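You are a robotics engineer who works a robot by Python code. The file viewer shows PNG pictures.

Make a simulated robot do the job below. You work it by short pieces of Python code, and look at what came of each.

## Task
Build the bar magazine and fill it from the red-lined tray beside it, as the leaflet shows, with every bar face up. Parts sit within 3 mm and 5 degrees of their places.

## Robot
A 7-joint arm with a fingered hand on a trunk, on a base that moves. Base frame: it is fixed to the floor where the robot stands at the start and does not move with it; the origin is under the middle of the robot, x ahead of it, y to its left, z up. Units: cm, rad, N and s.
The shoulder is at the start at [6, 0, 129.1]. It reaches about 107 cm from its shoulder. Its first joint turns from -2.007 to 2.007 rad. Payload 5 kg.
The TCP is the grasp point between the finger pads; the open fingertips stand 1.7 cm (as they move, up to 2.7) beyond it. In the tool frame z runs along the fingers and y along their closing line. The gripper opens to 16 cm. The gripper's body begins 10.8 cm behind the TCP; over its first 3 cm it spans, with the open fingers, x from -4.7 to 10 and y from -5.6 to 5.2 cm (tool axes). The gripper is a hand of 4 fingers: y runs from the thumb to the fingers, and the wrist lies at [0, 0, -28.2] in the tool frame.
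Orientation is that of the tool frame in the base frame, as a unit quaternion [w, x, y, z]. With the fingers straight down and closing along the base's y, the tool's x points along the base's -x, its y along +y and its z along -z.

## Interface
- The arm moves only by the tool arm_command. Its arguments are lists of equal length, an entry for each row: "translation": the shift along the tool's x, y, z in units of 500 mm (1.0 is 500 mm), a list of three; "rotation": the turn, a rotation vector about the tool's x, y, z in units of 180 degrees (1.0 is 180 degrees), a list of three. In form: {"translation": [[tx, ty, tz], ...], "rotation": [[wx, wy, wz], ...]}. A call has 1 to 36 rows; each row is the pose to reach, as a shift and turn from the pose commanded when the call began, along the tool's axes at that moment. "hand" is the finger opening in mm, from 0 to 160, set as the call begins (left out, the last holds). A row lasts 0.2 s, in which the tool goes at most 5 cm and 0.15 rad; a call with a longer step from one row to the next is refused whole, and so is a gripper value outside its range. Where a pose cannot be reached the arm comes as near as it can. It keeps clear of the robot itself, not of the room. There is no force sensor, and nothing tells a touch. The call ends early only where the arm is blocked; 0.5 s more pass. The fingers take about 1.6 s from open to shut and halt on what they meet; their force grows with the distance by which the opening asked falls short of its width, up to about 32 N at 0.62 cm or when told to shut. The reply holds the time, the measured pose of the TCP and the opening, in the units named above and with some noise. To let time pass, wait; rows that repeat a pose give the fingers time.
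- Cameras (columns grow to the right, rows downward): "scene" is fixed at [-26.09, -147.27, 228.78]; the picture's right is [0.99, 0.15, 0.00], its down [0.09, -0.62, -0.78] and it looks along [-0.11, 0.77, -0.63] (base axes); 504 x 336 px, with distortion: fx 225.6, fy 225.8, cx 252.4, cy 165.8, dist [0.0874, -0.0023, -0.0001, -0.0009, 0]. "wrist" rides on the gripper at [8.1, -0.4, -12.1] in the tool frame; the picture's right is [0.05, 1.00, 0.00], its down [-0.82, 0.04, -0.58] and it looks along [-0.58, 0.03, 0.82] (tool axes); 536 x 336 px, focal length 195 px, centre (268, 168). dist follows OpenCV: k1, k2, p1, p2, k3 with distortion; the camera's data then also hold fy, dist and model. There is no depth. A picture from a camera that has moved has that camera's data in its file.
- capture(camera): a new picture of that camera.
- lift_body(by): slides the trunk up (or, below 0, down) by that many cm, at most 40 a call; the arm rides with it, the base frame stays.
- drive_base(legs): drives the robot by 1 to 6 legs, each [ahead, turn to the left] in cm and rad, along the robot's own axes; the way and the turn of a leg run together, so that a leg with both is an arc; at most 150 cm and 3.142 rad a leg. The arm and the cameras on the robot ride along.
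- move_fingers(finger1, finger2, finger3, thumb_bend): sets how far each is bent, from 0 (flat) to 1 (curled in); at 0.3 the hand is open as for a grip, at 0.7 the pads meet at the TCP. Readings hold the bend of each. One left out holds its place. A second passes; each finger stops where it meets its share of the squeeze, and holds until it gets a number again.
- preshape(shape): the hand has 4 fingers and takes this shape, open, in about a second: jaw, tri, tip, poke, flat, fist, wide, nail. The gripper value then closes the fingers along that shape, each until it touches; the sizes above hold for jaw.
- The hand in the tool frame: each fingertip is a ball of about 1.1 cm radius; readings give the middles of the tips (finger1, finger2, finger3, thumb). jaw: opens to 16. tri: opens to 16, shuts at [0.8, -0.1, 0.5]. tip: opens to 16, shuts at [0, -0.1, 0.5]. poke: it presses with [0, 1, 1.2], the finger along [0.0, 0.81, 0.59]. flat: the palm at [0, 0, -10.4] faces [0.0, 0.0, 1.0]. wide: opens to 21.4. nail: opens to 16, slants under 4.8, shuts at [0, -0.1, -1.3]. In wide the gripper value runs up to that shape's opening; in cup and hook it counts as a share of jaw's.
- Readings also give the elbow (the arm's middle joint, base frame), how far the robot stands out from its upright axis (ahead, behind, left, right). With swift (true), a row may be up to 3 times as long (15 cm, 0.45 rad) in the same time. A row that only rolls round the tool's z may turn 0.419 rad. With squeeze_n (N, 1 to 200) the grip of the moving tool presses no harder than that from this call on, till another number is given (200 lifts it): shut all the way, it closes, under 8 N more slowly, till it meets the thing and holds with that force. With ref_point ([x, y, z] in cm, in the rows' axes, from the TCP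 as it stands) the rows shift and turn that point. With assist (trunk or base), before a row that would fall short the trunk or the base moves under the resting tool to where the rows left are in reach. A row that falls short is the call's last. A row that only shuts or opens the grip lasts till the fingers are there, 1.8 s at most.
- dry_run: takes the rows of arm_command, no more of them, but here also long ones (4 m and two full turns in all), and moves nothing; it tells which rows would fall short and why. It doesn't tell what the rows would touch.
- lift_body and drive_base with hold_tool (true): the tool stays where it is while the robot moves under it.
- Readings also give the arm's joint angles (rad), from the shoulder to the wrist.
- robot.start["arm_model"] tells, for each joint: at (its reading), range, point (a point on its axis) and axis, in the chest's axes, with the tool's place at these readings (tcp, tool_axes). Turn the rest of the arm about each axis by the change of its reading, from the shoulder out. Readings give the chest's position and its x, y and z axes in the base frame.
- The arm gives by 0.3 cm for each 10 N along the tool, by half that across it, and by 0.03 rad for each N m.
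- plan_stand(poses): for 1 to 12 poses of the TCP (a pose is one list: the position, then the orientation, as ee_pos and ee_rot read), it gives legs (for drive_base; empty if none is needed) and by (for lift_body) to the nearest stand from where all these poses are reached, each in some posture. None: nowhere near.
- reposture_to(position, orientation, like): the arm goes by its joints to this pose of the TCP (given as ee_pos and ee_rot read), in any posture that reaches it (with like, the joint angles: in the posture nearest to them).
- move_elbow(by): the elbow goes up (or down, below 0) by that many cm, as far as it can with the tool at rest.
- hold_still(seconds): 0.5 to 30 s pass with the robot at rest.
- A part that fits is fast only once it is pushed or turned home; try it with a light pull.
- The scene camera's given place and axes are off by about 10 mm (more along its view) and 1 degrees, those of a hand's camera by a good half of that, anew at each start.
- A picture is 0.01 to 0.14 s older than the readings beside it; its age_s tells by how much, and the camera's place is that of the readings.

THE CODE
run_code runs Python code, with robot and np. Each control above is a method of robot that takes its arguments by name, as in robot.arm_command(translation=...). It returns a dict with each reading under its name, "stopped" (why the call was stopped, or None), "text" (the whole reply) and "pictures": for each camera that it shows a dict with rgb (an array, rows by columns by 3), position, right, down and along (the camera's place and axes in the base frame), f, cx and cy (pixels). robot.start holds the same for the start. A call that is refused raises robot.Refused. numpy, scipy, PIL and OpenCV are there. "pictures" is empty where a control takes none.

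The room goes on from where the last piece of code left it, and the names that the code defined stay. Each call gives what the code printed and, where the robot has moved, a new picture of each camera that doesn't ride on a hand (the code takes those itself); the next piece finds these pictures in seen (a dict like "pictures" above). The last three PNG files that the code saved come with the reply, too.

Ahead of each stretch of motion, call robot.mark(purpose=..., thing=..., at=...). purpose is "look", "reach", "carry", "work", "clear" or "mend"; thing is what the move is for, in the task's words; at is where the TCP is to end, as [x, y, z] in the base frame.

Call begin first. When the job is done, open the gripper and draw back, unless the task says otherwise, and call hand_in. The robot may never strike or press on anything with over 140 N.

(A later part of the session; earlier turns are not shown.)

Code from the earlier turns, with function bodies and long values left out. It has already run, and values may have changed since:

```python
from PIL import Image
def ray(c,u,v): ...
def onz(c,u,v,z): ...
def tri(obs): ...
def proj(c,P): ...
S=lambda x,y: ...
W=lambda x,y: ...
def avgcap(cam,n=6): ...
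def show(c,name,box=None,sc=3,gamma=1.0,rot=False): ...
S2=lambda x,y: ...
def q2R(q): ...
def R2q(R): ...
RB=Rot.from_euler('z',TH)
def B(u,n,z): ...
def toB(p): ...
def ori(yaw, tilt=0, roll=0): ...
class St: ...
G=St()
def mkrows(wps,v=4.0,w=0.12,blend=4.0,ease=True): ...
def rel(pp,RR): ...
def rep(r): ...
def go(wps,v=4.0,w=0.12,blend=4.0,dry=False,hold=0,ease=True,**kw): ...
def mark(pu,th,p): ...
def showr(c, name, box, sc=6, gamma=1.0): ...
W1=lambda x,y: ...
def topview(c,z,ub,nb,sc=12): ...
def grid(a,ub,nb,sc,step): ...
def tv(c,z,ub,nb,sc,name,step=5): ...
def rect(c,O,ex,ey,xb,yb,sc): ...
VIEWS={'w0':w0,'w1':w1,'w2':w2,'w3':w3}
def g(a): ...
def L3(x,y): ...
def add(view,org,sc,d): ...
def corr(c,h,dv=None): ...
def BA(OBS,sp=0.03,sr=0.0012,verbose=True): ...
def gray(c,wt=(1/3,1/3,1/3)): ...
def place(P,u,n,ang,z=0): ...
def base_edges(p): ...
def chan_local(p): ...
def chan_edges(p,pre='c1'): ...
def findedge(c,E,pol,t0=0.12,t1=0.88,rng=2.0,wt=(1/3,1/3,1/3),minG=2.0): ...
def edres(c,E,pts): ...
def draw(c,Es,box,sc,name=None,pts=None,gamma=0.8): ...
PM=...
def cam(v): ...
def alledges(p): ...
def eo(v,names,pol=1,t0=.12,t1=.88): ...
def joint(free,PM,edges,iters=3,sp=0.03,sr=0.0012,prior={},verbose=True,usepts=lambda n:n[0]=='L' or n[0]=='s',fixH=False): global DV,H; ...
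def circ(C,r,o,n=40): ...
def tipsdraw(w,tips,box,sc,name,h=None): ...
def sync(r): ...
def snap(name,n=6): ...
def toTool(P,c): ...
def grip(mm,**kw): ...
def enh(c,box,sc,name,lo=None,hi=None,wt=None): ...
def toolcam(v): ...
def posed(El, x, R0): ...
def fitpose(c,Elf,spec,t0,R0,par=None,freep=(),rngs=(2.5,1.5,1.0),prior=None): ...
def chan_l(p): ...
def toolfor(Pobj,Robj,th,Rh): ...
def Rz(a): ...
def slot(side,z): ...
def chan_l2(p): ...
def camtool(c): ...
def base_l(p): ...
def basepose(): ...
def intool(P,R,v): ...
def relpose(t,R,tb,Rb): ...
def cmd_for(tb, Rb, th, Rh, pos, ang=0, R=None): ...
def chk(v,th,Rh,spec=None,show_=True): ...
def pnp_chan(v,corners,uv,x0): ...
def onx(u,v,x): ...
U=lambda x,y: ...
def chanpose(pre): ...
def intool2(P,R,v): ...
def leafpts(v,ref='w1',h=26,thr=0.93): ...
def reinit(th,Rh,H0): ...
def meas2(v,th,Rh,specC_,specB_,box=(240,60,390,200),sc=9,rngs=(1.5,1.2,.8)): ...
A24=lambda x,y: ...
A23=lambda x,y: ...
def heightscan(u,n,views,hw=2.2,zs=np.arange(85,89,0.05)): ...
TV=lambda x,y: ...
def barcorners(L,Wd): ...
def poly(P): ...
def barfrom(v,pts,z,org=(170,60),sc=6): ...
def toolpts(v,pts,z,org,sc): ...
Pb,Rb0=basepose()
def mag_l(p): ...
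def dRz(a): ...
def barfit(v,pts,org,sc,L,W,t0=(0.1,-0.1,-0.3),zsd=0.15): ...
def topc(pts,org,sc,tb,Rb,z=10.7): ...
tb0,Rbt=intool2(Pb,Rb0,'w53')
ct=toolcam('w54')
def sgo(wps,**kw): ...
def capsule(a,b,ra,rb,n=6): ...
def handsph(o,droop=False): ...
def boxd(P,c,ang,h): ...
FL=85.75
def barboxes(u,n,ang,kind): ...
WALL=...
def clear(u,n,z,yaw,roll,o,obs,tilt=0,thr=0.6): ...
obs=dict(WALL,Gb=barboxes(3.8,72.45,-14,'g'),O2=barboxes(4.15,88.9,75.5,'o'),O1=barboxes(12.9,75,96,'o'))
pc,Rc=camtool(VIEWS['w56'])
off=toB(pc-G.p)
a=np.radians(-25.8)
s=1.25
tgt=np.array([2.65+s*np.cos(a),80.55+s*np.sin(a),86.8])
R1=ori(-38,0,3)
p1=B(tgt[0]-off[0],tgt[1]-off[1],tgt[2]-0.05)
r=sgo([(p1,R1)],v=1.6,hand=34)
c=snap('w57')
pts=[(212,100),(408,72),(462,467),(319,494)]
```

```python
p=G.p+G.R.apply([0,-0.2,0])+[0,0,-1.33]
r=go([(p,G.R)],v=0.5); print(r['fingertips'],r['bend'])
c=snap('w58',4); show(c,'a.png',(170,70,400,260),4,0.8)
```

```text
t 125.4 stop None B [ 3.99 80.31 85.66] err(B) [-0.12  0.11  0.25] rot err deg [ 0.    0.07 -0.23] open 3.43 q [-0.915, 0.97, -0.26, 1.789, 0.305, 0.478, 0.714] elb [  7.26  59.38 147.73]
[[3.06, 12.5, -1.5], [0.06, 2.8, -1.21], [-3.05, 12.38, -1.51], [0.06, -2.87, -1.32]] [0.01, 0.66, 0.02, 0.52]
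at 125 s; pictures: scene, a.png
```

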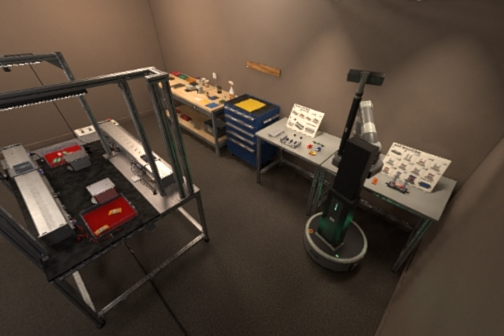

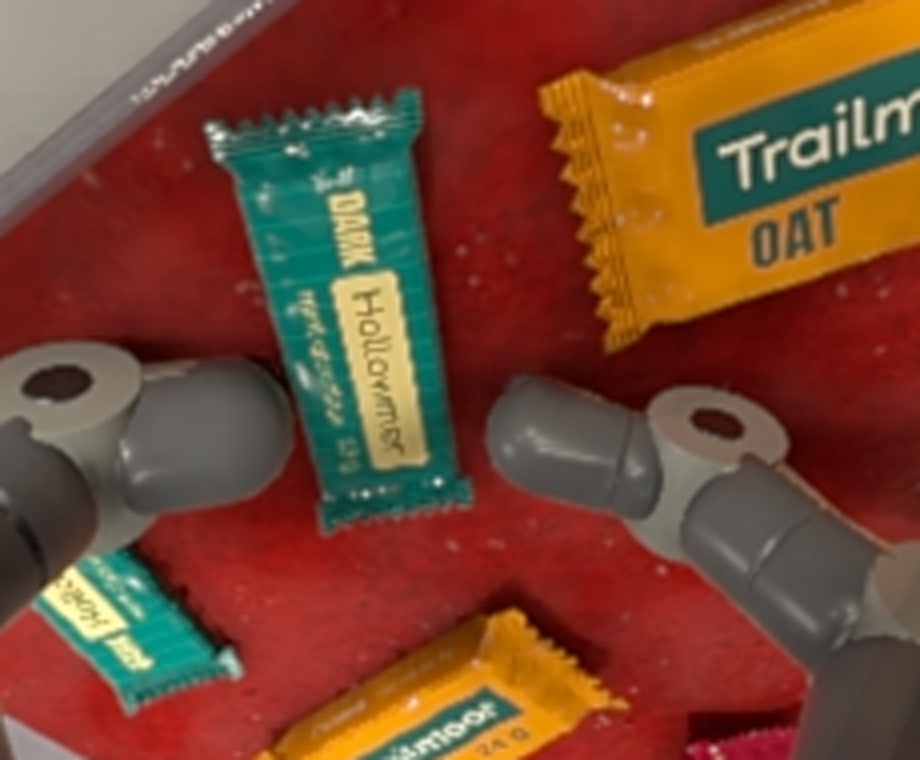

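```python
r=grip(14,squeeze_n=5)
c=snap('w59',4); show(c,'a.png',(170,70,400,260),4,0.8); show(c,'b.png',None,2,0.8)
```

```text
t 126.5 stop None B [ 3.98 80.32 85.63] err(B) [-0.13  0.12  0.22] rot err deg [ 0.    0.07 -0.23] open 2.07 q [-0.915, 0.97, -0.26, 1.789, 0.305, 0.478, 0.716] elb [  7.26  59.38 147.73]
[[3.03, 11.72, -0.8], [0.05, 1.85, -1.24], [-3.02, 11.5, -0.59], [0.0, -2.62, -1.46]] [0.08, 0.71, 0.09, 0.53]
at 127 s; pictures: scene, a.png, b.png
```

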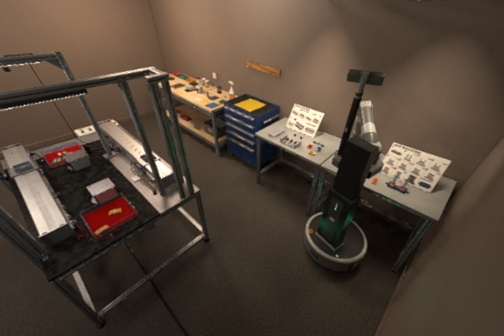

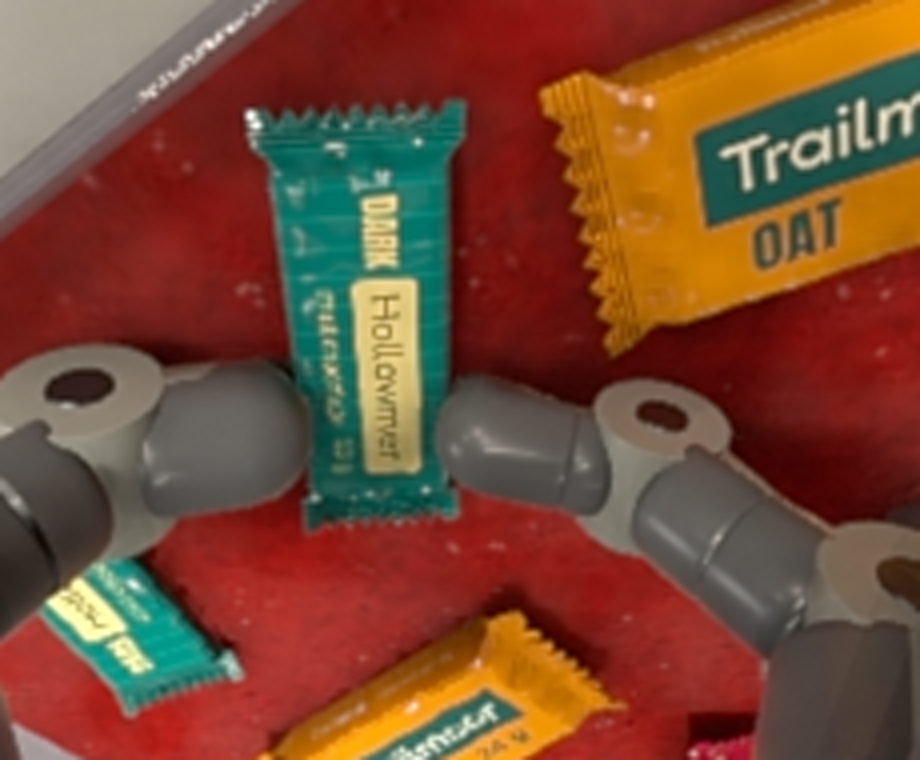

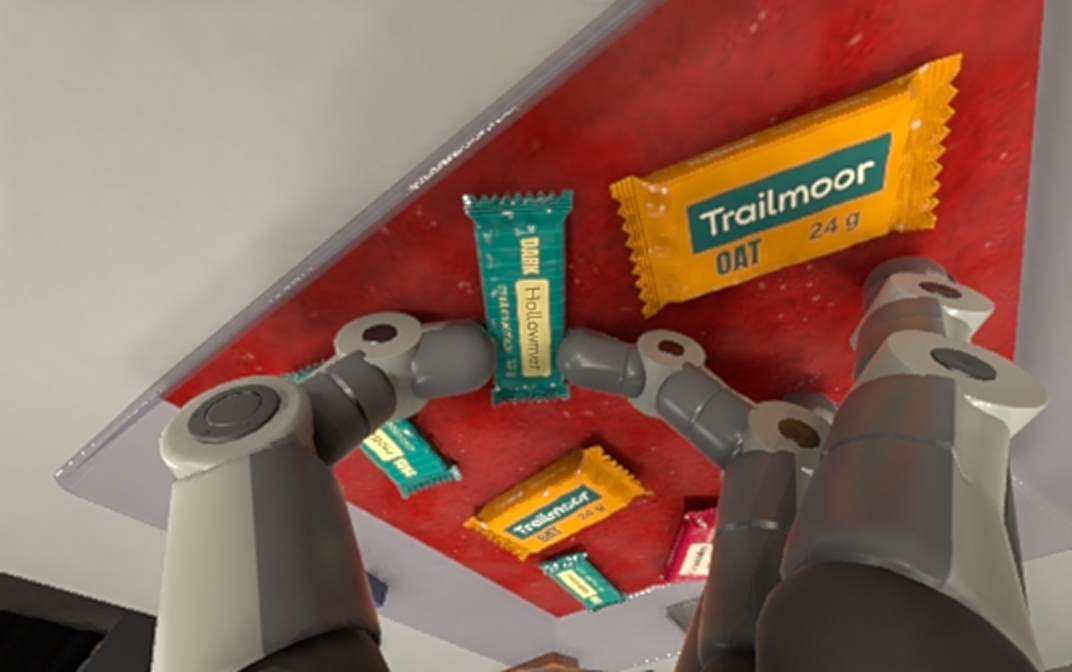

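```python
mark('carry','green bar',B(54.4,61.3,99.5))
r=sgo([(G.p+[0,0,2.4],G.R,0.8),(G.p+B(1.0,-0.3,7),G.R,1.8)],blend=1); print(r['fingertips'],r['bend'])
c=snap('w60',4); show(c,'a.png',(170,70,400,260),4,0.8); show(c,'b.png',None,2,0.8)
```

```text
7 rows: every row is in reach
fingertips at the last pose, as now bent (base frame): [[60.3, 68.9, 93.9], [51.7, 63.1, 93.8], [61.9, 63.1, 93.7], [47.5, 61.8, 93.8]]
t 128.4 stop None B [ 4.84 80.02 92.5 ] err(B) [-0.28  0.12  0.09] rot err deg [ 0.    0.07 -0.23] open 1.72 q [-0.948, 0.815, -0.316, 1.869, 0.243, 0.572, 0.702] elb [  8.5   56.1  152.82]
[[2.98, 10.04, 0.21], [0.1, 1.79, -1.15], [-2.93, 10.4, 0.12], [-0.03, -2.52, -1.33]] [0.23, 0.71, 0.17, 0.54]
at 128 s; pictures: scene, a.png, b.png
```

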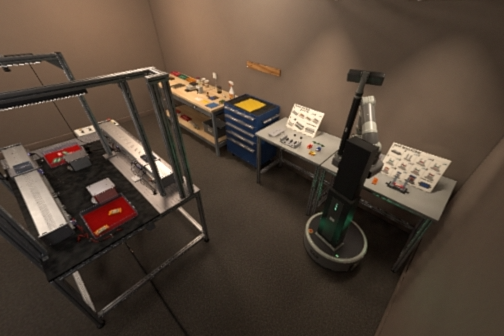

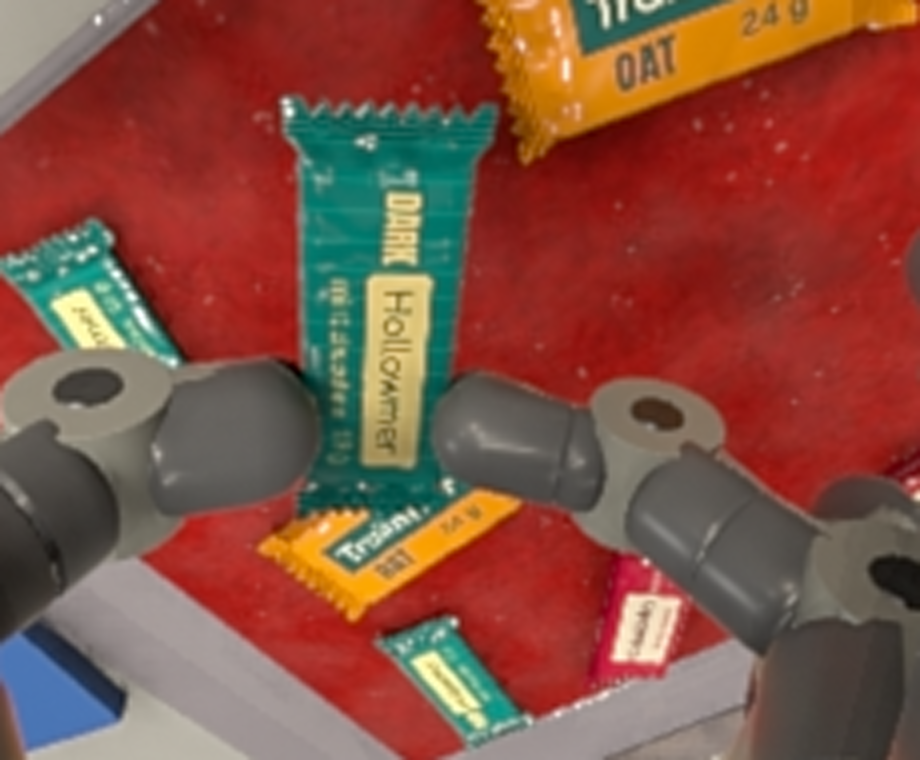

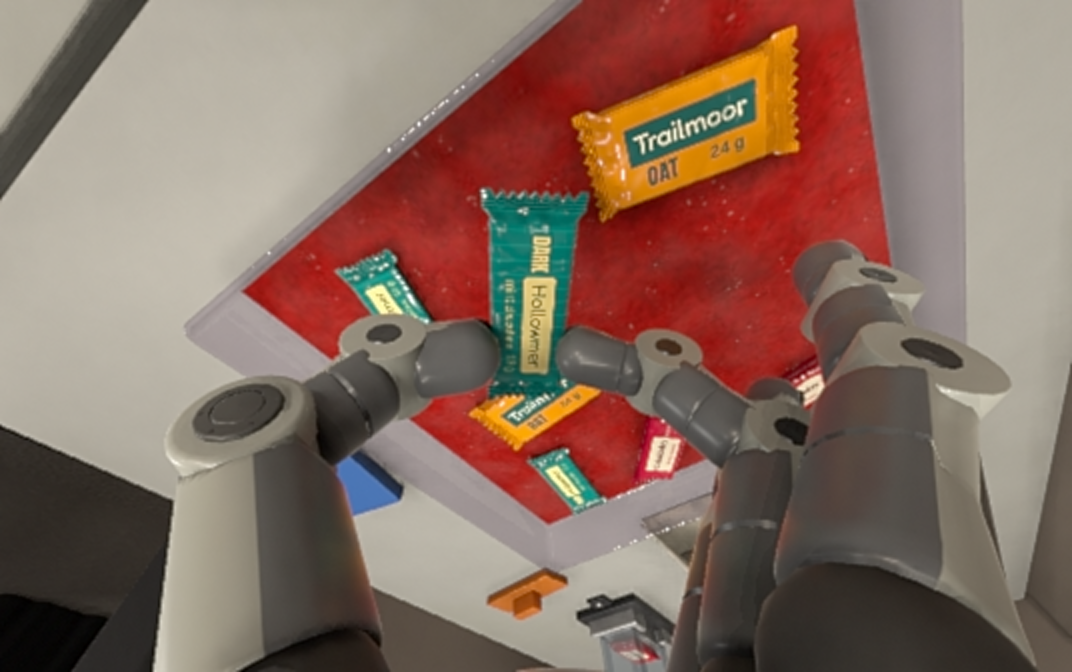

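```python
tg,Rg,Pg=barfit('w60',[(282,95),(500,106),(457,514),(298,515)],(170,70),4,8.3,3.17,(1.2,-0.2,-0.3),0.1)
def abovemag(t_,R_,h,roll=1.0,d=(0,0)):
    ang=np.degrees(np.arctan2(*R_.apply([1,0,0])[[1,0]]))
    R=ori(PM['ba']+ang,0,roll); return B(PM['bu']+d[0],PM['bn']+d[1],PM['zp']+h)-R.apply(t_),R
p1,R1=abovemag(tg,Rg,11.9); print(toB(p1), np.degrees(np.arctan2(*toB(R1.apply(Rg.apply([-1,0,0])))[[1,0]])))
p1=p1+B(0.2,-0.2,0.0)
wps=[(B(9,77.5,98),ori(-32,0,3),3),(B(30,67,103),ori(-15,0,2),4),(p1+B(-4,0.8,2.6),ori(-2,0,1),3.5),(p1,R1,2)]
go(wps,blend=5,dry=True)
```

```text
bar t [ 1.2  -0.14 -0.31] rot [ 1.18  0.11 -0.93] res [-0.03  0.48  0.19 -0.59 -0.78  0.38  0.56 -0.22]
[54.49 61.23 99.24] -0.976796608242088
18 rows: every row is in reach
fingertips at the last pose, as now bent (base frame): [[83.4, 28.5, 99.2], [80.8, 20.1, 100.4], [88.4, 25.2, 99.3], [78.2, 16.6, 100.6]]
at 128 s; pictures: scene
```

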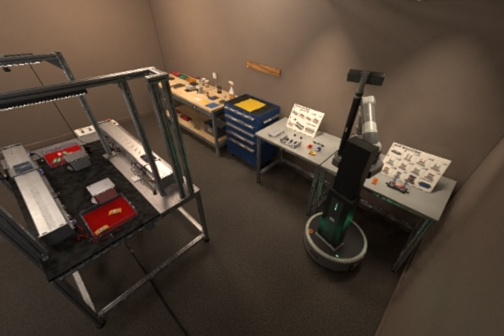

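```python
r=sgo(wps,blend=5); print(r['fingertips'],r['bend'])
def magview(v,box=(215,40,315,220),sc=7):
    global ct,tb0,Rbt
    ct=toolcam(v); tb0,Rbt=intool2(Pb,Rb0,v)
    E=posed(mag_l(PM),np.r_[tb0,0,0,0],Rbt); E={k:e for k,e in E.items() if k[0]=='t' or k.startswith('ro')}
    a=draw(ct,E,box,sc); b=draw(ct,{},box,sc)
    Image.fromarray(np.hstack([b,a])).save('a.png')
c=snap('w61'); magview('w61'); print('bar in mag',Rbt.inv().apply(tg-tb0))
```

```text
18 rows: every row is in reach
fingertips at the last pose, as now bent (base frame): [[83.4, 28.5, 99.2], [80.8, 20.1, 100.4], [88.4, 25.2, 99.3], [78.2, 16.6, 100.6]]
t 132.4 stop None B [54.27 60.96 99.28] err(B) [-0.41 -0.07  0.04] rot err deg [-0.15  0.41 -0.08] open 1.71 q [0.356, 0.445, -0.211, 2.323, 0.164, 0.452, -1.086] elb [ 39.65  49.12 162.15]
[[2.98, 10.04, 0.21], [0.1, 1.79, -1.15], [-2.93, 10.4, 0.12], [-0.03, -2.52, -1.33]] [0.23, 0.72, 0.17, 0.54]
bar in mag [-0.19 -0.09 12.05]
at 132 s; pictures: scene, a.png
```

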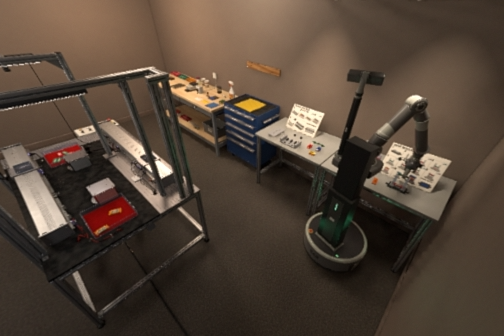

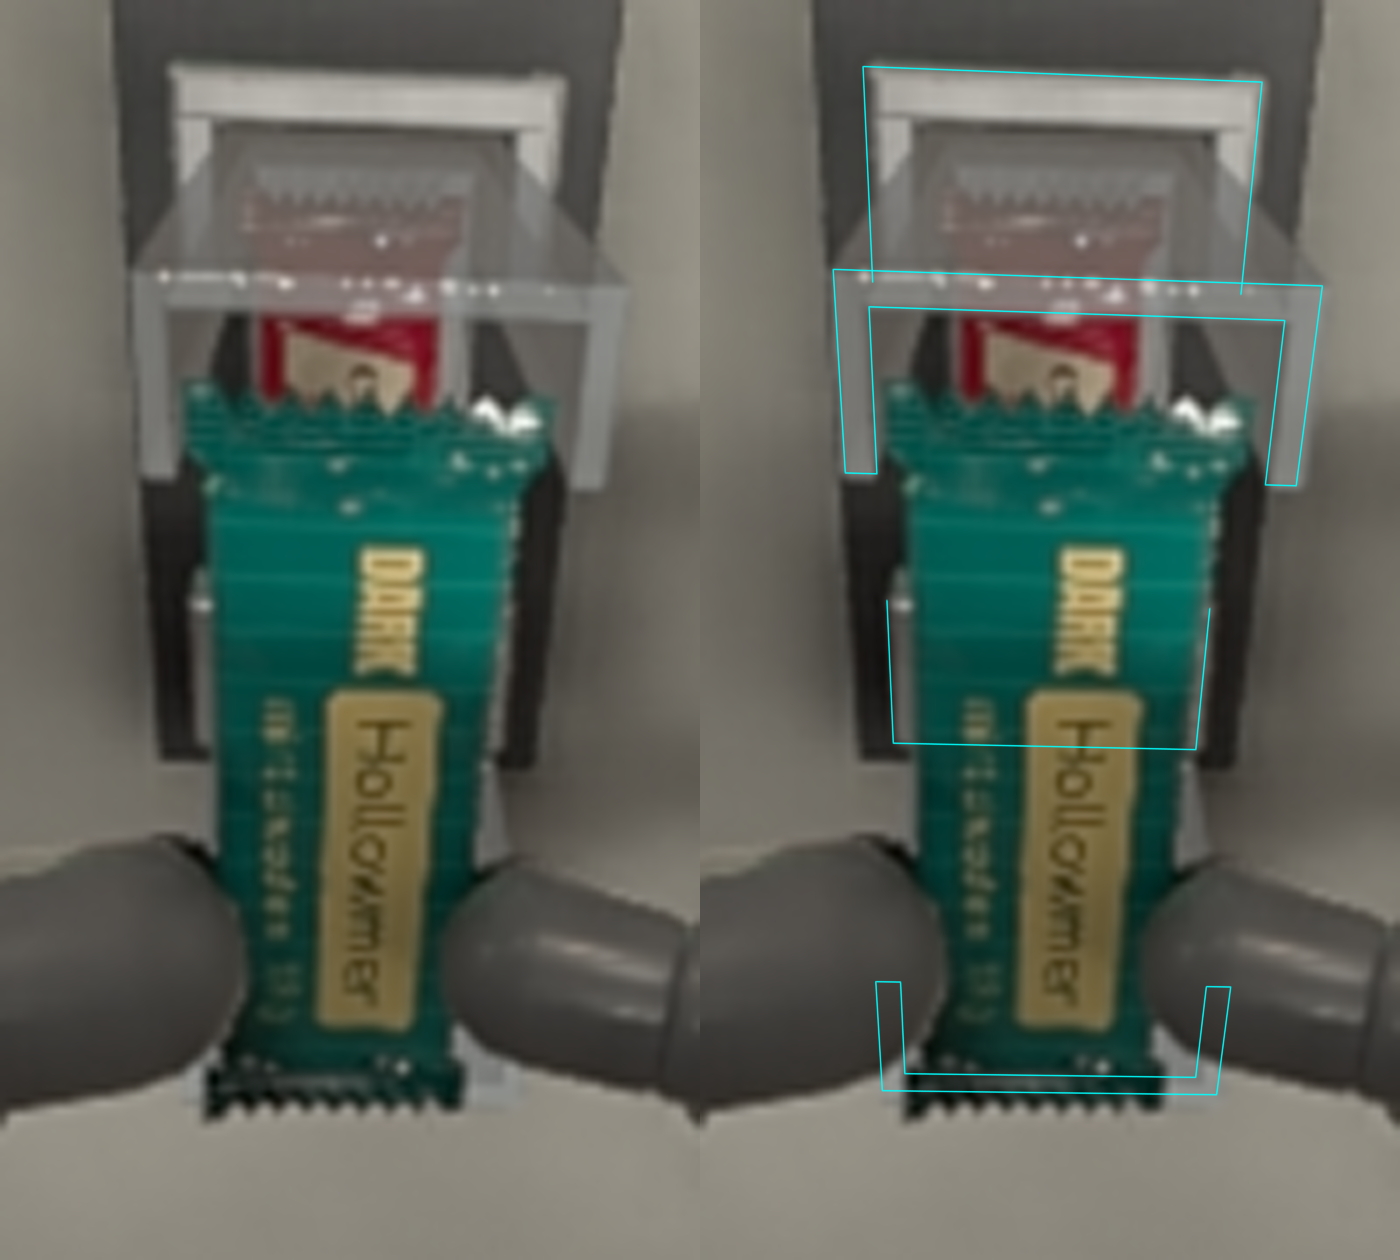

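```python
tg,Rg,Pg=barfit('w61',[(183,380),(555,398),(464,1110),(204,1120)],(215,40),7,8.3,3.17,(1.2,-0.2,-0.3),0.1)
print(Rbt.inv().apply(Pg-tb0).round(2))
print(topc([(165,307),(588,320),(177,478),(569,488),(185,1103),(518,1106)],(215,40),7,tb0,Rbt).round(2))
```

```text
bar t [ 1.12 -0.19 -0.21] rot [ 5.27 -1.07  0.1 ] res [-0.12  0.51  0.29 -0.45  0.42  0.18 -0.64 -0.17]
[[-4.3  -1.64 12.03]
 [-4.23  1.52 11.79]
 [ 4.06  1.36 11.89]
 [ 4.   -1.8  12.14]]
[[-4.61 -1.91 10.7 ]
 [-4.61  1.9  10.7 ]
 [-3.07 -1.87 10.7 ]
 [-3.08  1.91 10.7 ]
 [ 5.12 -2.15 10.7 ]
 [ 5.11  2.21 10.7 ]]
at 132 s; pictures: none, as the robot has not moved
```

```python
p0=G.p+B(0.16,0.04,-0.5); p1=p0+[0,0,-1.8]; R1=dRz(0.8)*G.R
mark('carry','green bar',p0+[0,0,-9.5])
r=go([(p0,R1,0.5),(p1,R1,0.8)],blend=0.2,ease=False); print(r['fingertips'])
c=snap('w62',3); magview('w62',(210,50,320,240),6); print('bar in mag',Rbt.inv().apply(tg-tb0))
```

```text
t 133.7 stop None B [54.69 61.18 96.87] err(B) [-0.16  0.11 -0.07] rot err deg [0.16 0.13 0.1 ] open 1.71 q [0.394, 0.51, -0.168, 2.316, 0.208, 0.375, -1.107] elb [ 41.61  51.02 160.61]
[[2.98, 10.04, 0.21], [0.1, 1.79, -1.15], [-2.93, 10.4, 0.12], [-0.03, -2.52, -1.33]]
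bar in mag [0.15 0.03 9.52]
at 134 s; pictures: scene, a.png
```

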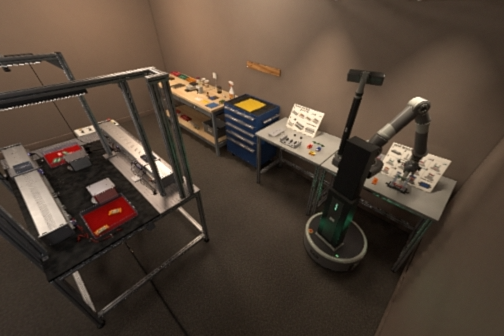

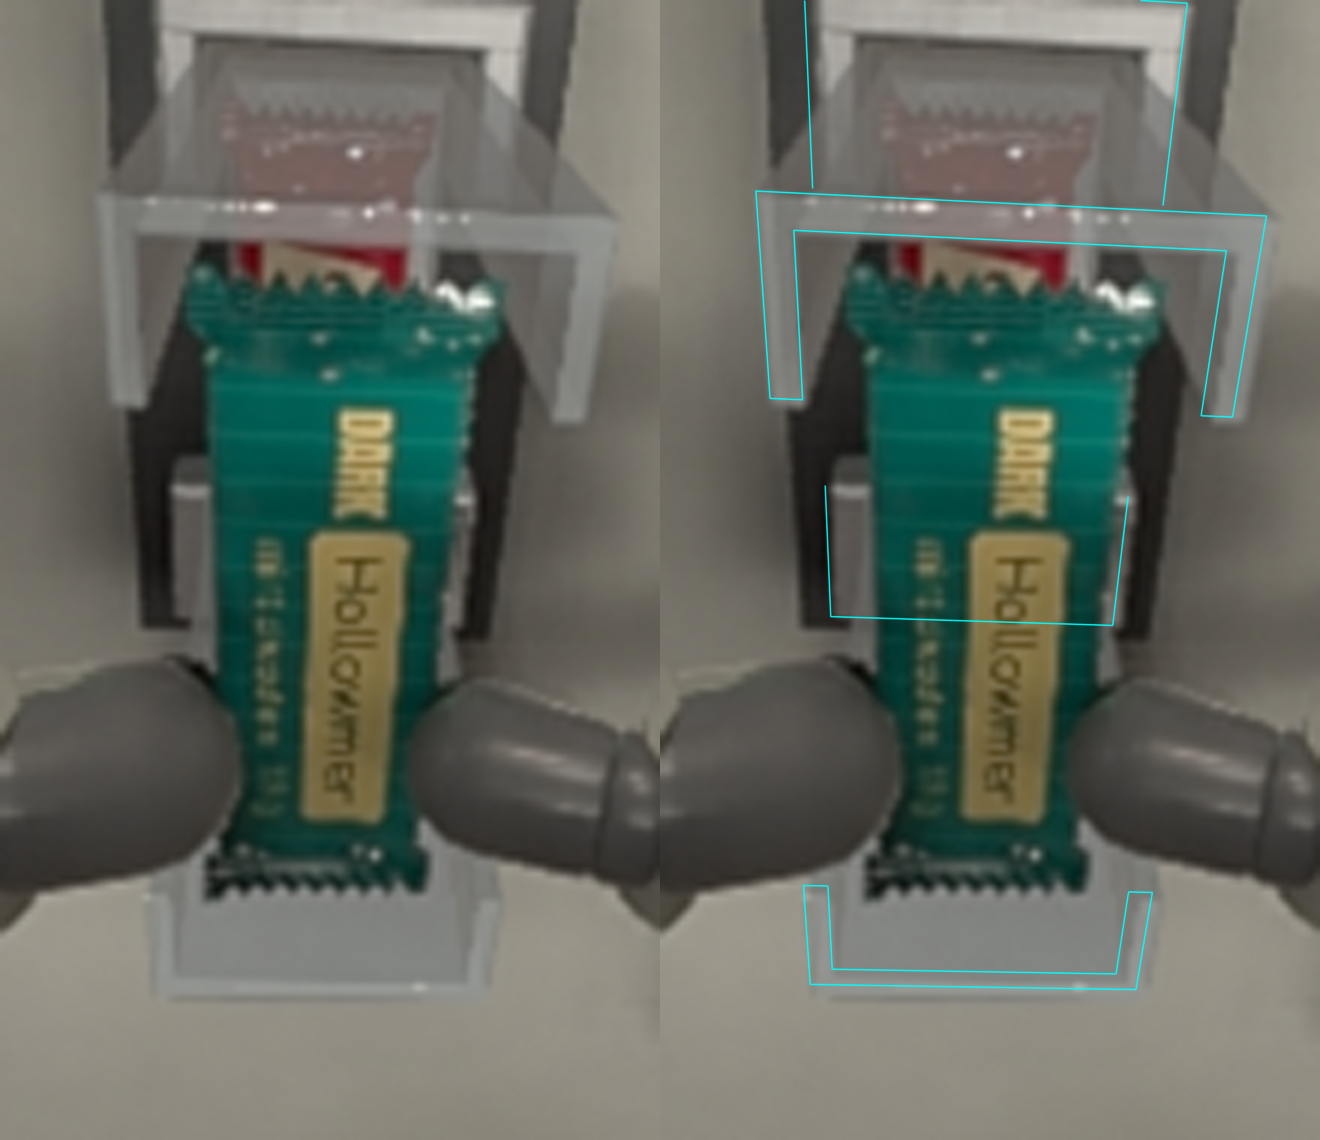

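```python
p1=G.p+B(-0.14,0.05,-7.6)
r=go([(p1,G.R,1.6)]); print(r['fingertips'])
c=snap('w63',3); ct=toolcam('w63'); tb0,Rbt=intool2(Pb,Rb0,'w63'); print('bar in mag',Rbt.inv().apply(tg-tb0)); a1=enh(c,(190,70,350,240),4,None)
Image.fromarray(a1).save('a.png')
```

```text
t 135.1 stop None B [54.57 61.06 89.48] err(B) [-0.14 -0.06  0.14] rot err deg [ 0.02  0.21 -0.05] open 1.71 q [0.497, 0.71, -0.058, 2.274, 0.295, 0.178, -1.103] elb [ 46.51  54.   155.54]
[[2.98, 10.04, 0.21], [0.1, 1.79, -1.15], [-2.93, 10.4, 0.12], [-0.03, -2.52, -1.33]]
bar in mag [ 0.2  -0.11  2.14]
at 135 s; pictures: scene, a.png
```

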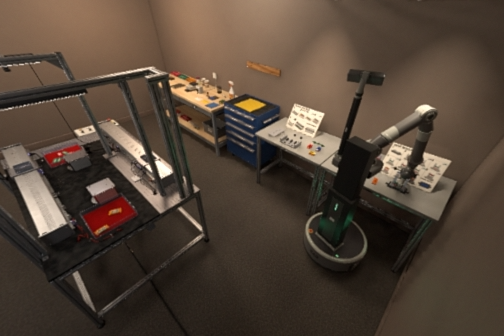

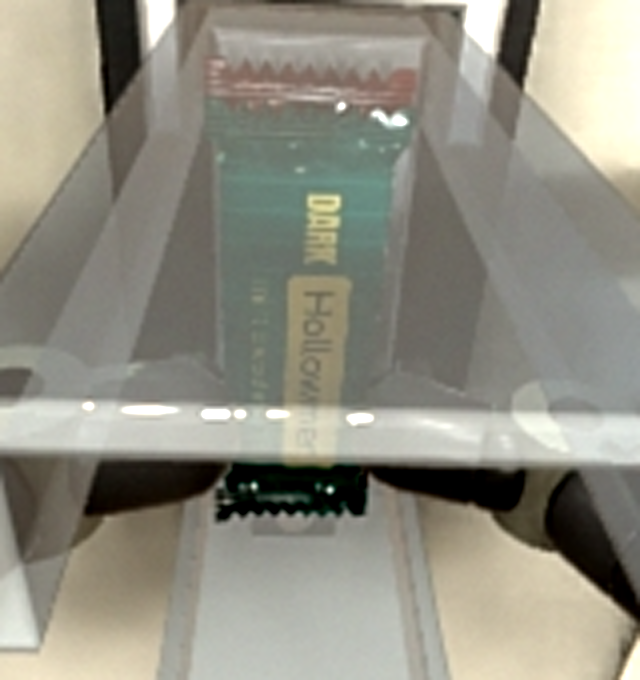

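```python
mark('clear','green bar',G.p+[0,0,13])
r=grip(38)
c=snap('w64',4); enh(c,(190,70,350,240),5,'a.png')
pc=toB(G.p); R1=ori(-14,0,3); p1=B(5.2,77.1,93.0)
wps=[(B(pc[0]-0.1,pc[1]+0.1,104),G.R,3),(B(30,67,103),ori(-7,0,2),4.5),(B(8,76,98),ori(-13,0,3),4.5),(p1,R1,3)]
go(wps,blend=3,dry=True)
```

```text
t 136.8 stop None B [54.54 60.99 89.33] err(B) [-0.17 -0.13 -0.01] rot err deg [0.16 0.13 0.1 ] open 3.8 q [0.499, 0.709, -0.058, 2.276, 0.295, 0.176, -1.103] elb [ 46.65  54.26 156.16]
[[3.04, 12.47, -1.35], [0.0, 3.02, -1.09], [-3.02, 11.99, -1.14], [-0.05, -3.16, -1.37]] [0.01, 0.65, 0.03, 0.5]
19 rows: every row is in reach
fingertips at the last pose, as now bent (base frame): [[55.9, 70.6, 95.2], [50.7, 62.2, 94.4], [59.6, 65.9, 94.9], [46.0, 58.1, 94.4]]
at 137 s; pictures: scene, a.png
```

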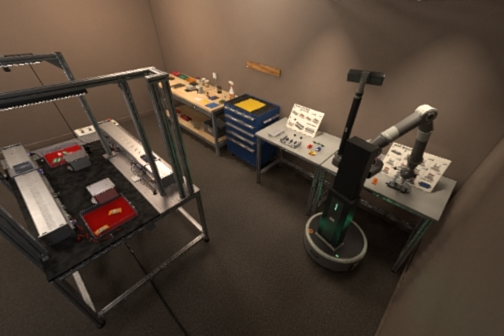

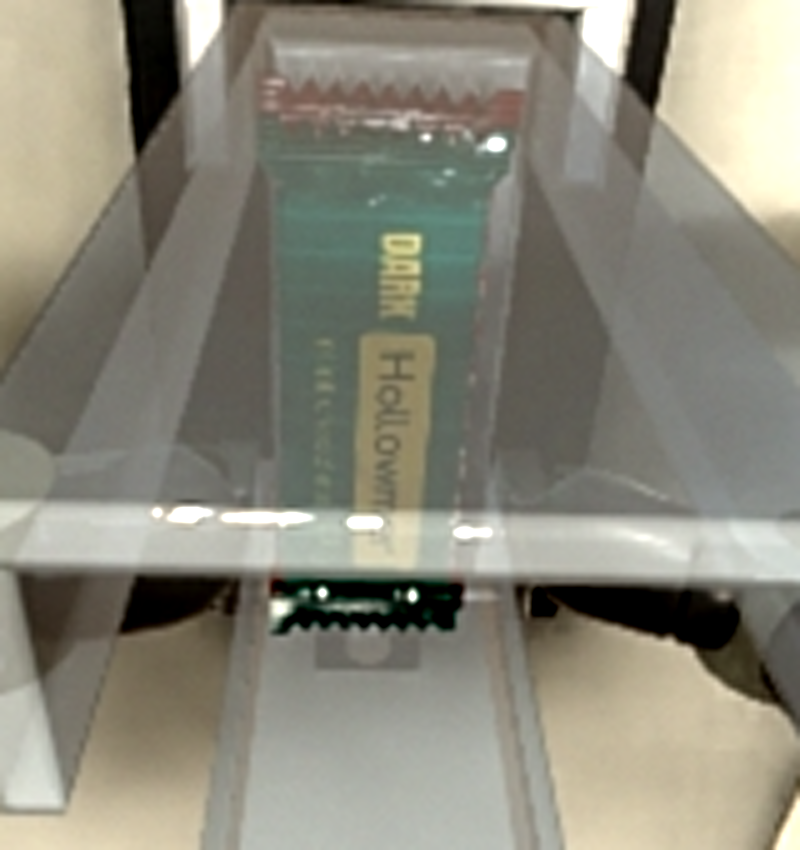

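```python
mark('reach','green bar',B(5,77,87.6))
r=sgo(wps,blend=3,hand=130); print(r['fingertips'],r['bend'])
c=snap('w65'); show(c,'b.png',None,2,0.8); a=tv(cam('w65'),86.1,(-6,20),(63,95),32,'a.png',2)
```

```text
19 rows: every row is in reach
fingertips at the last pose, as now bent (base frame): [[55.9, 70.6, 95.2], [50.7, 62.2, 94.4], [59.6, 65.9, 94.9], [46.0, 58.1, 94.4]]
t 141.1 stop None B [ 4.97 77.14 92.98] err(B) [-0.23  0.04 -0.02] rot err deg [-0.36  0.15  0.07] open 12.97 q [-0.878, 0.747, -0.204, 1.965, 0.14, 0.485, 0.407] elb [ 10.88  56.03 154.71]
[[3.04, 12.47, -1.35], [-0.03, 7.54, 0.7], [-3.02, 12.44, -1.52], [0.01, -7.8, 0.38]] [0.01, 0.38, 0.01, 0.38]
at 141 s; pictures: scene, b.png, a.png
```

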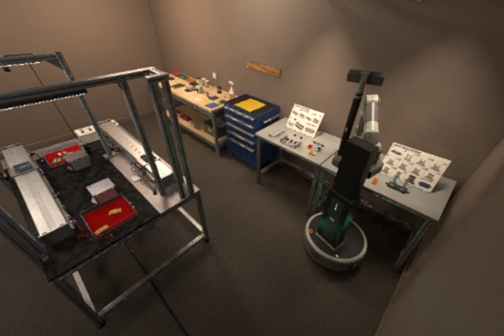

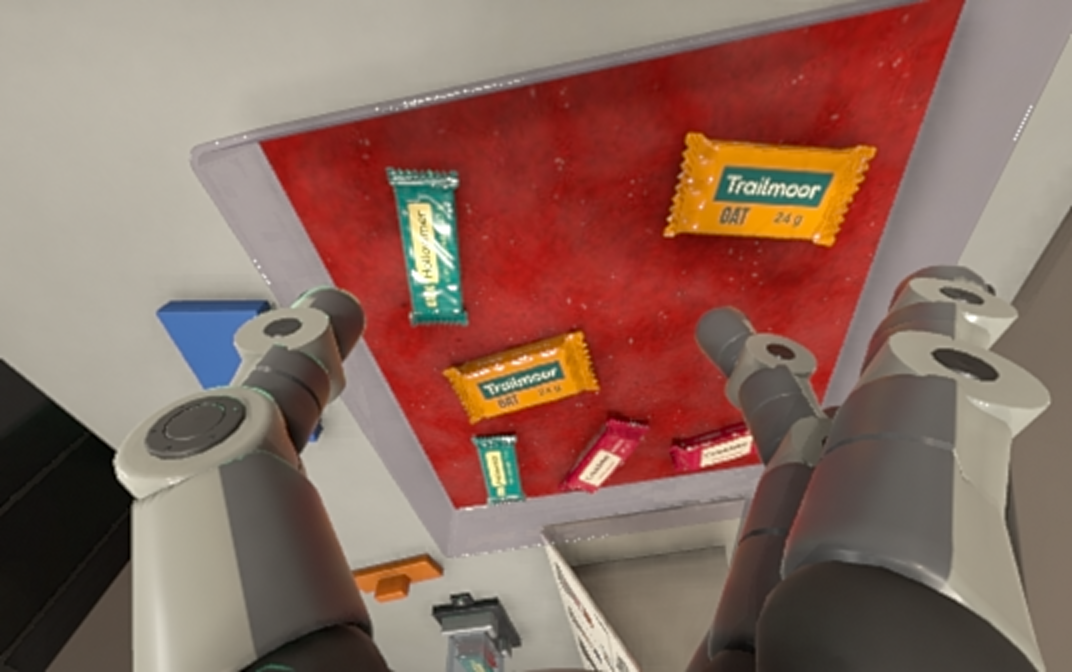

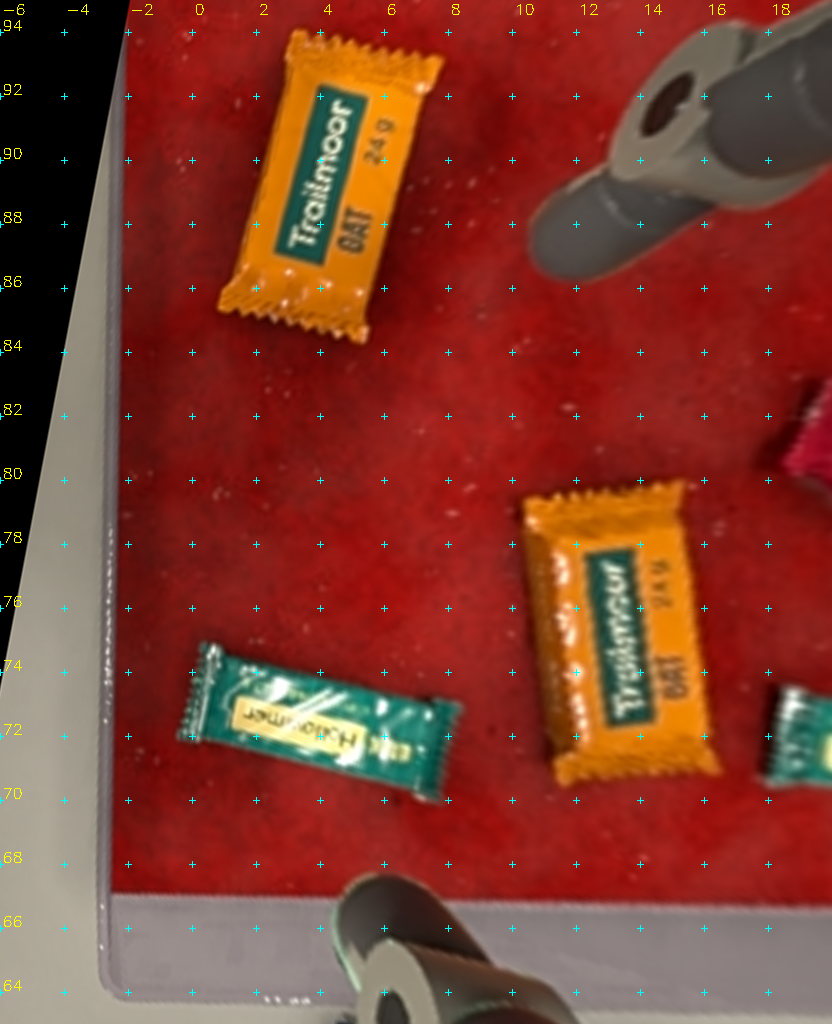

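```python
ct=toolcam('w65')
for nm,(x,y,xx) in dict(th_hub=(282,326,1.15),th_hub2=(195,427,1.3),f_hub=(781,351,1.0)).items(): print(nm,onx(x/2,y/2,xx).round(2))
def offs(v):
    pc,Rc=camtool(VIEWS[v]); o=toB(pc-G.p); o[2]=toB(VIEWS[v]['tp']-G.p)[2]; return o
off=offs('w65'); print(off)
p1=B(*(np.array([6.0,76.35,87.92])-off)); R1=ori(-30,0,3)
r=sgo([(p1+[0,0,2.2],R1,1.6),(p1,R1,1.0)],blend=1.0); print(r['fingertips'])
c=snap('w66',4); show(c,'b.png',None,2,0.8)
```

```text
th_hub [ 1.15 -8.02 -1.7 ]
th_hub2 [ 1.3  -7.69 -5.97]
f_hub [ 1.    8.13 -1.76]
[-0.12  0.12 -0.02]
6 rows: every row is in reach
fingertips at the last pose, as now bent (base frame): [[58.6, 66.9, 90.1], [55.6, 62.2, 87.7], [61.3, 61.5, 90.2], [41.7, 55.8, 87.3]]
t 142.6 stop None B [ 5.97 76.29 88.12] err(B) [-0.15  0.07  0.18] rot err deg [-0.47  0.1   0.26] open 12.97 q [-0.894, 0.853, -0.223, 1.962, 0.288, 0.394, 0.599] elb [  8.74  57.87 151.29]
[[3.04, 12.47, -1.35], [-0.03, 7.54, 0.7], [-3.02, 12.44, -1.52], [0.01, -7.8, 0.38]]
at 143 s; pictures: scene, b.png
```

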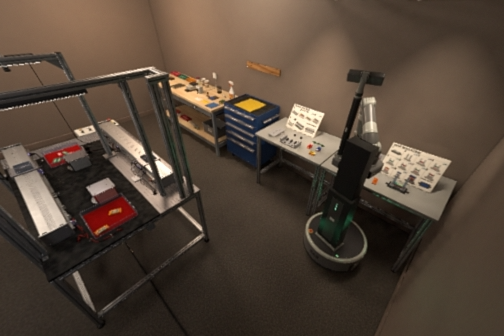

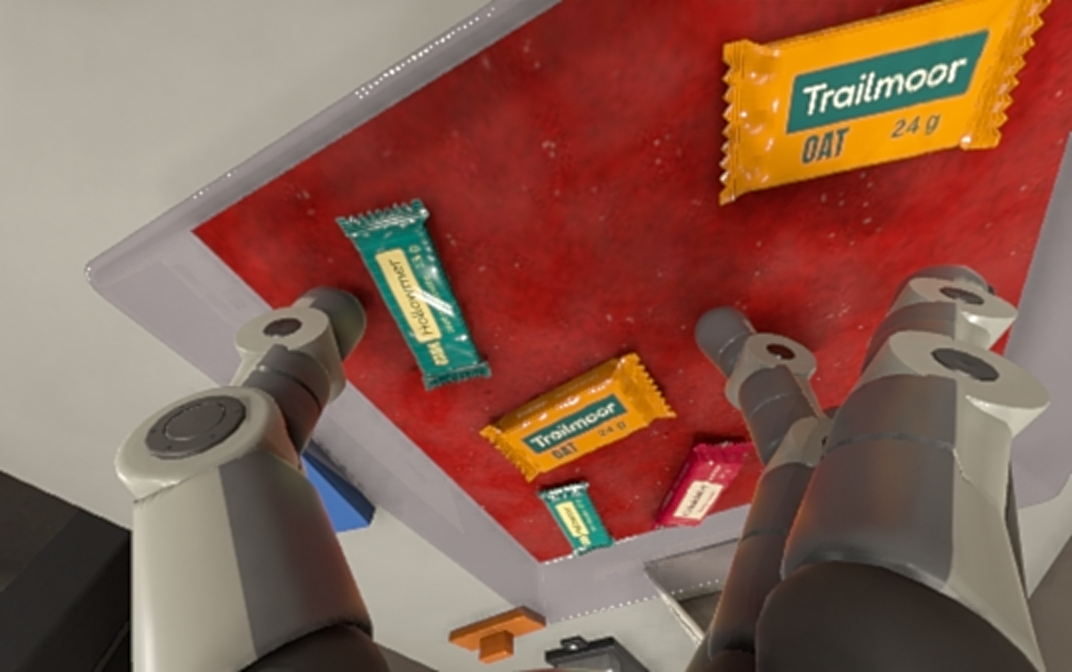

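```python
mark('work','green bar',G.p+[0,0,-0.25])
r=go([(G.p+[0,0,-0.25],G.R)],v=0.5,hold=5,hand=34); print(r['fingertips'])
c=snap('w67',4); show(c,'b.png',None,2,0.8);  show(c,'a.png',(170,70,400,260),4,0.8)
```

```text
t 144.3 stop None B [ 6.05 76.31 87.79] err(B) [-0.06  0.08  0.1 ] rot err deg [-0.37  0.22  0.26] open 7.39 q [-0.892, 0.859, -0.22, 1.96, 0.291, 0.387, 0.599] elb [  8.51  57.86 150.95]
[[3.04, 12.47, -1.35], [-0.01, 3.34, -0.77], [-2.98, 12.4, -1.34], [-0.04, -6.09, 0.31]]
at 145 s; pictures: scene, b.png, a.png
```

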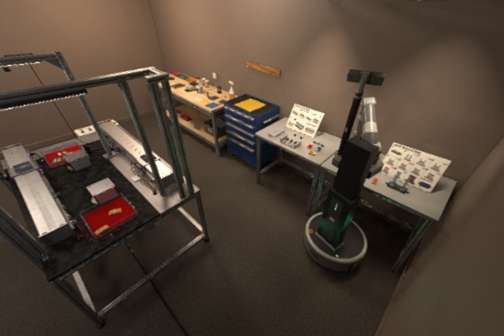

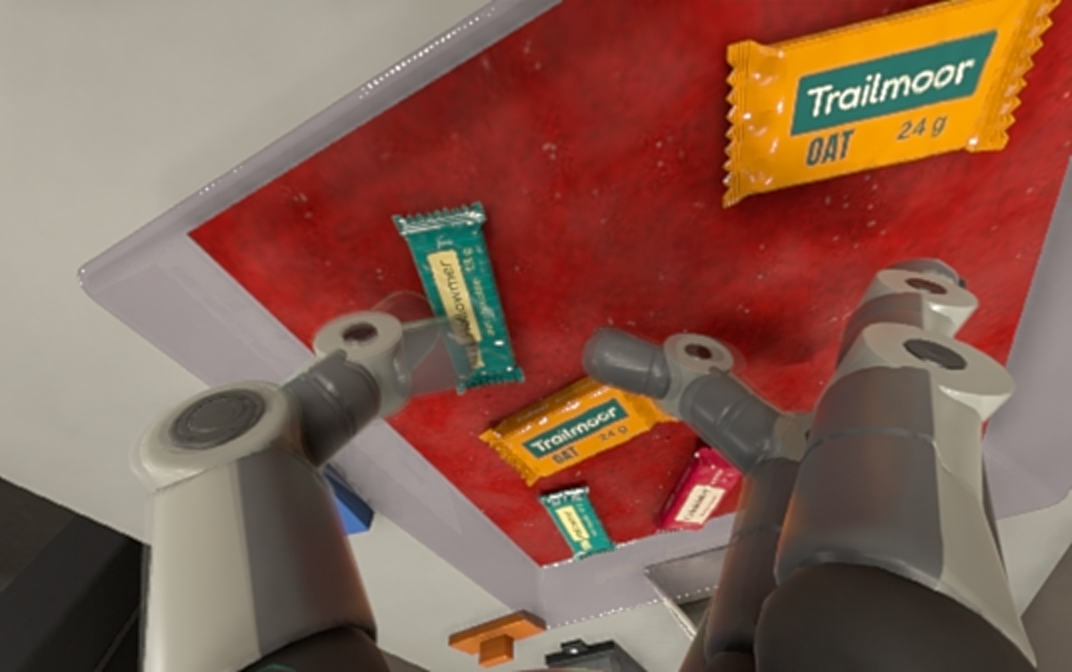

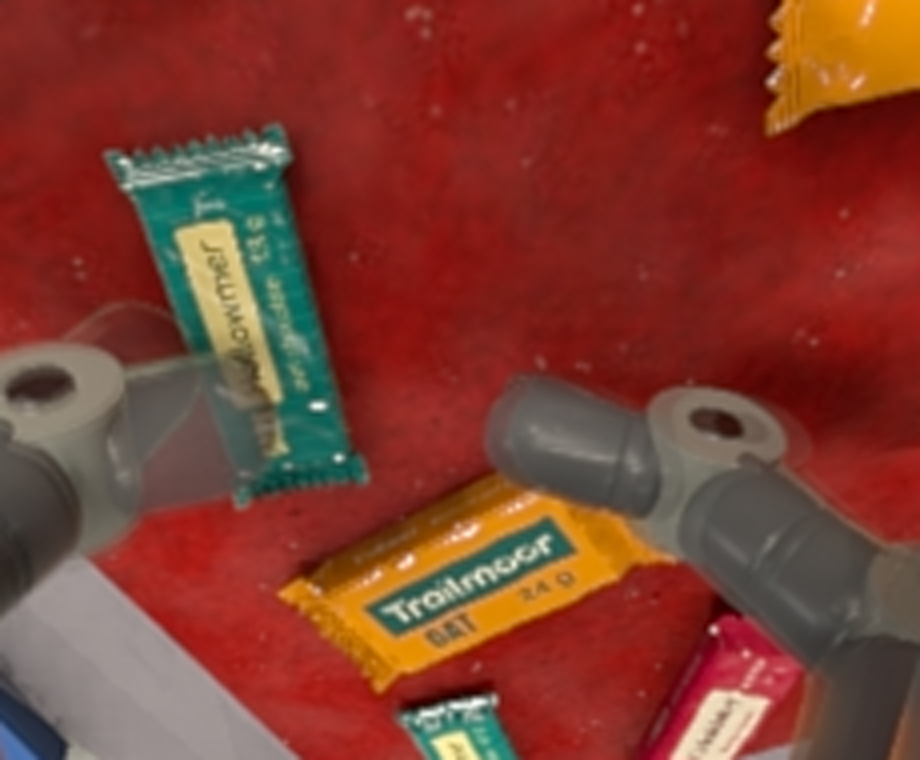

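```python
def snap(name,n=6):
    rs=[robot.capture(camera='wrist') for i in range(n)]; ps=[r['pictures']['wrist'] for r in rs]
    c=dict(ps[-1]); c['rgb']=np.mean([p['rgb'].astype(float) for p in ps],0)
    for k in('position','right','down','along'): c[k]=np.mean([p[k] for p in ps],0)
    L=rs[-1] if 'ee_pos' in rs[-1] else G.last
    c['cache']={}; c['tp']=np.mean([r['ee_pos'] for r in rs],0) if 'ee_pos' in rs[-1] else np.array(L['ee_pos']); c['tR']=q2R(L['ee_rot']); c['tips']=np.array(L['fingertips']); c['open']=L['opening']; VIEWS[name]=c
    print('snap',name,'ee' , toB(c['tp']),'open',c['open'],c['tips'].tolist(),'live' if L is not G.last else 'stale')
    return c
c=snap('w68',4); show(c,'b.png',None,2,0.8); a=tv(cam('w68'),86.1,(-6,20),(63,95),32,'a.png',2)
```

```text
snap w68 ee [ 6.05 76.31 87.79] open 7.39 [[3.04, 12.47, -1.35], [-0.01, 3.34, -0.77], [-2.98, 12.4, -1.34], [-0.04, -6.09, 0.31]] stale
at 145 s; pictures: b.png, a.png
```

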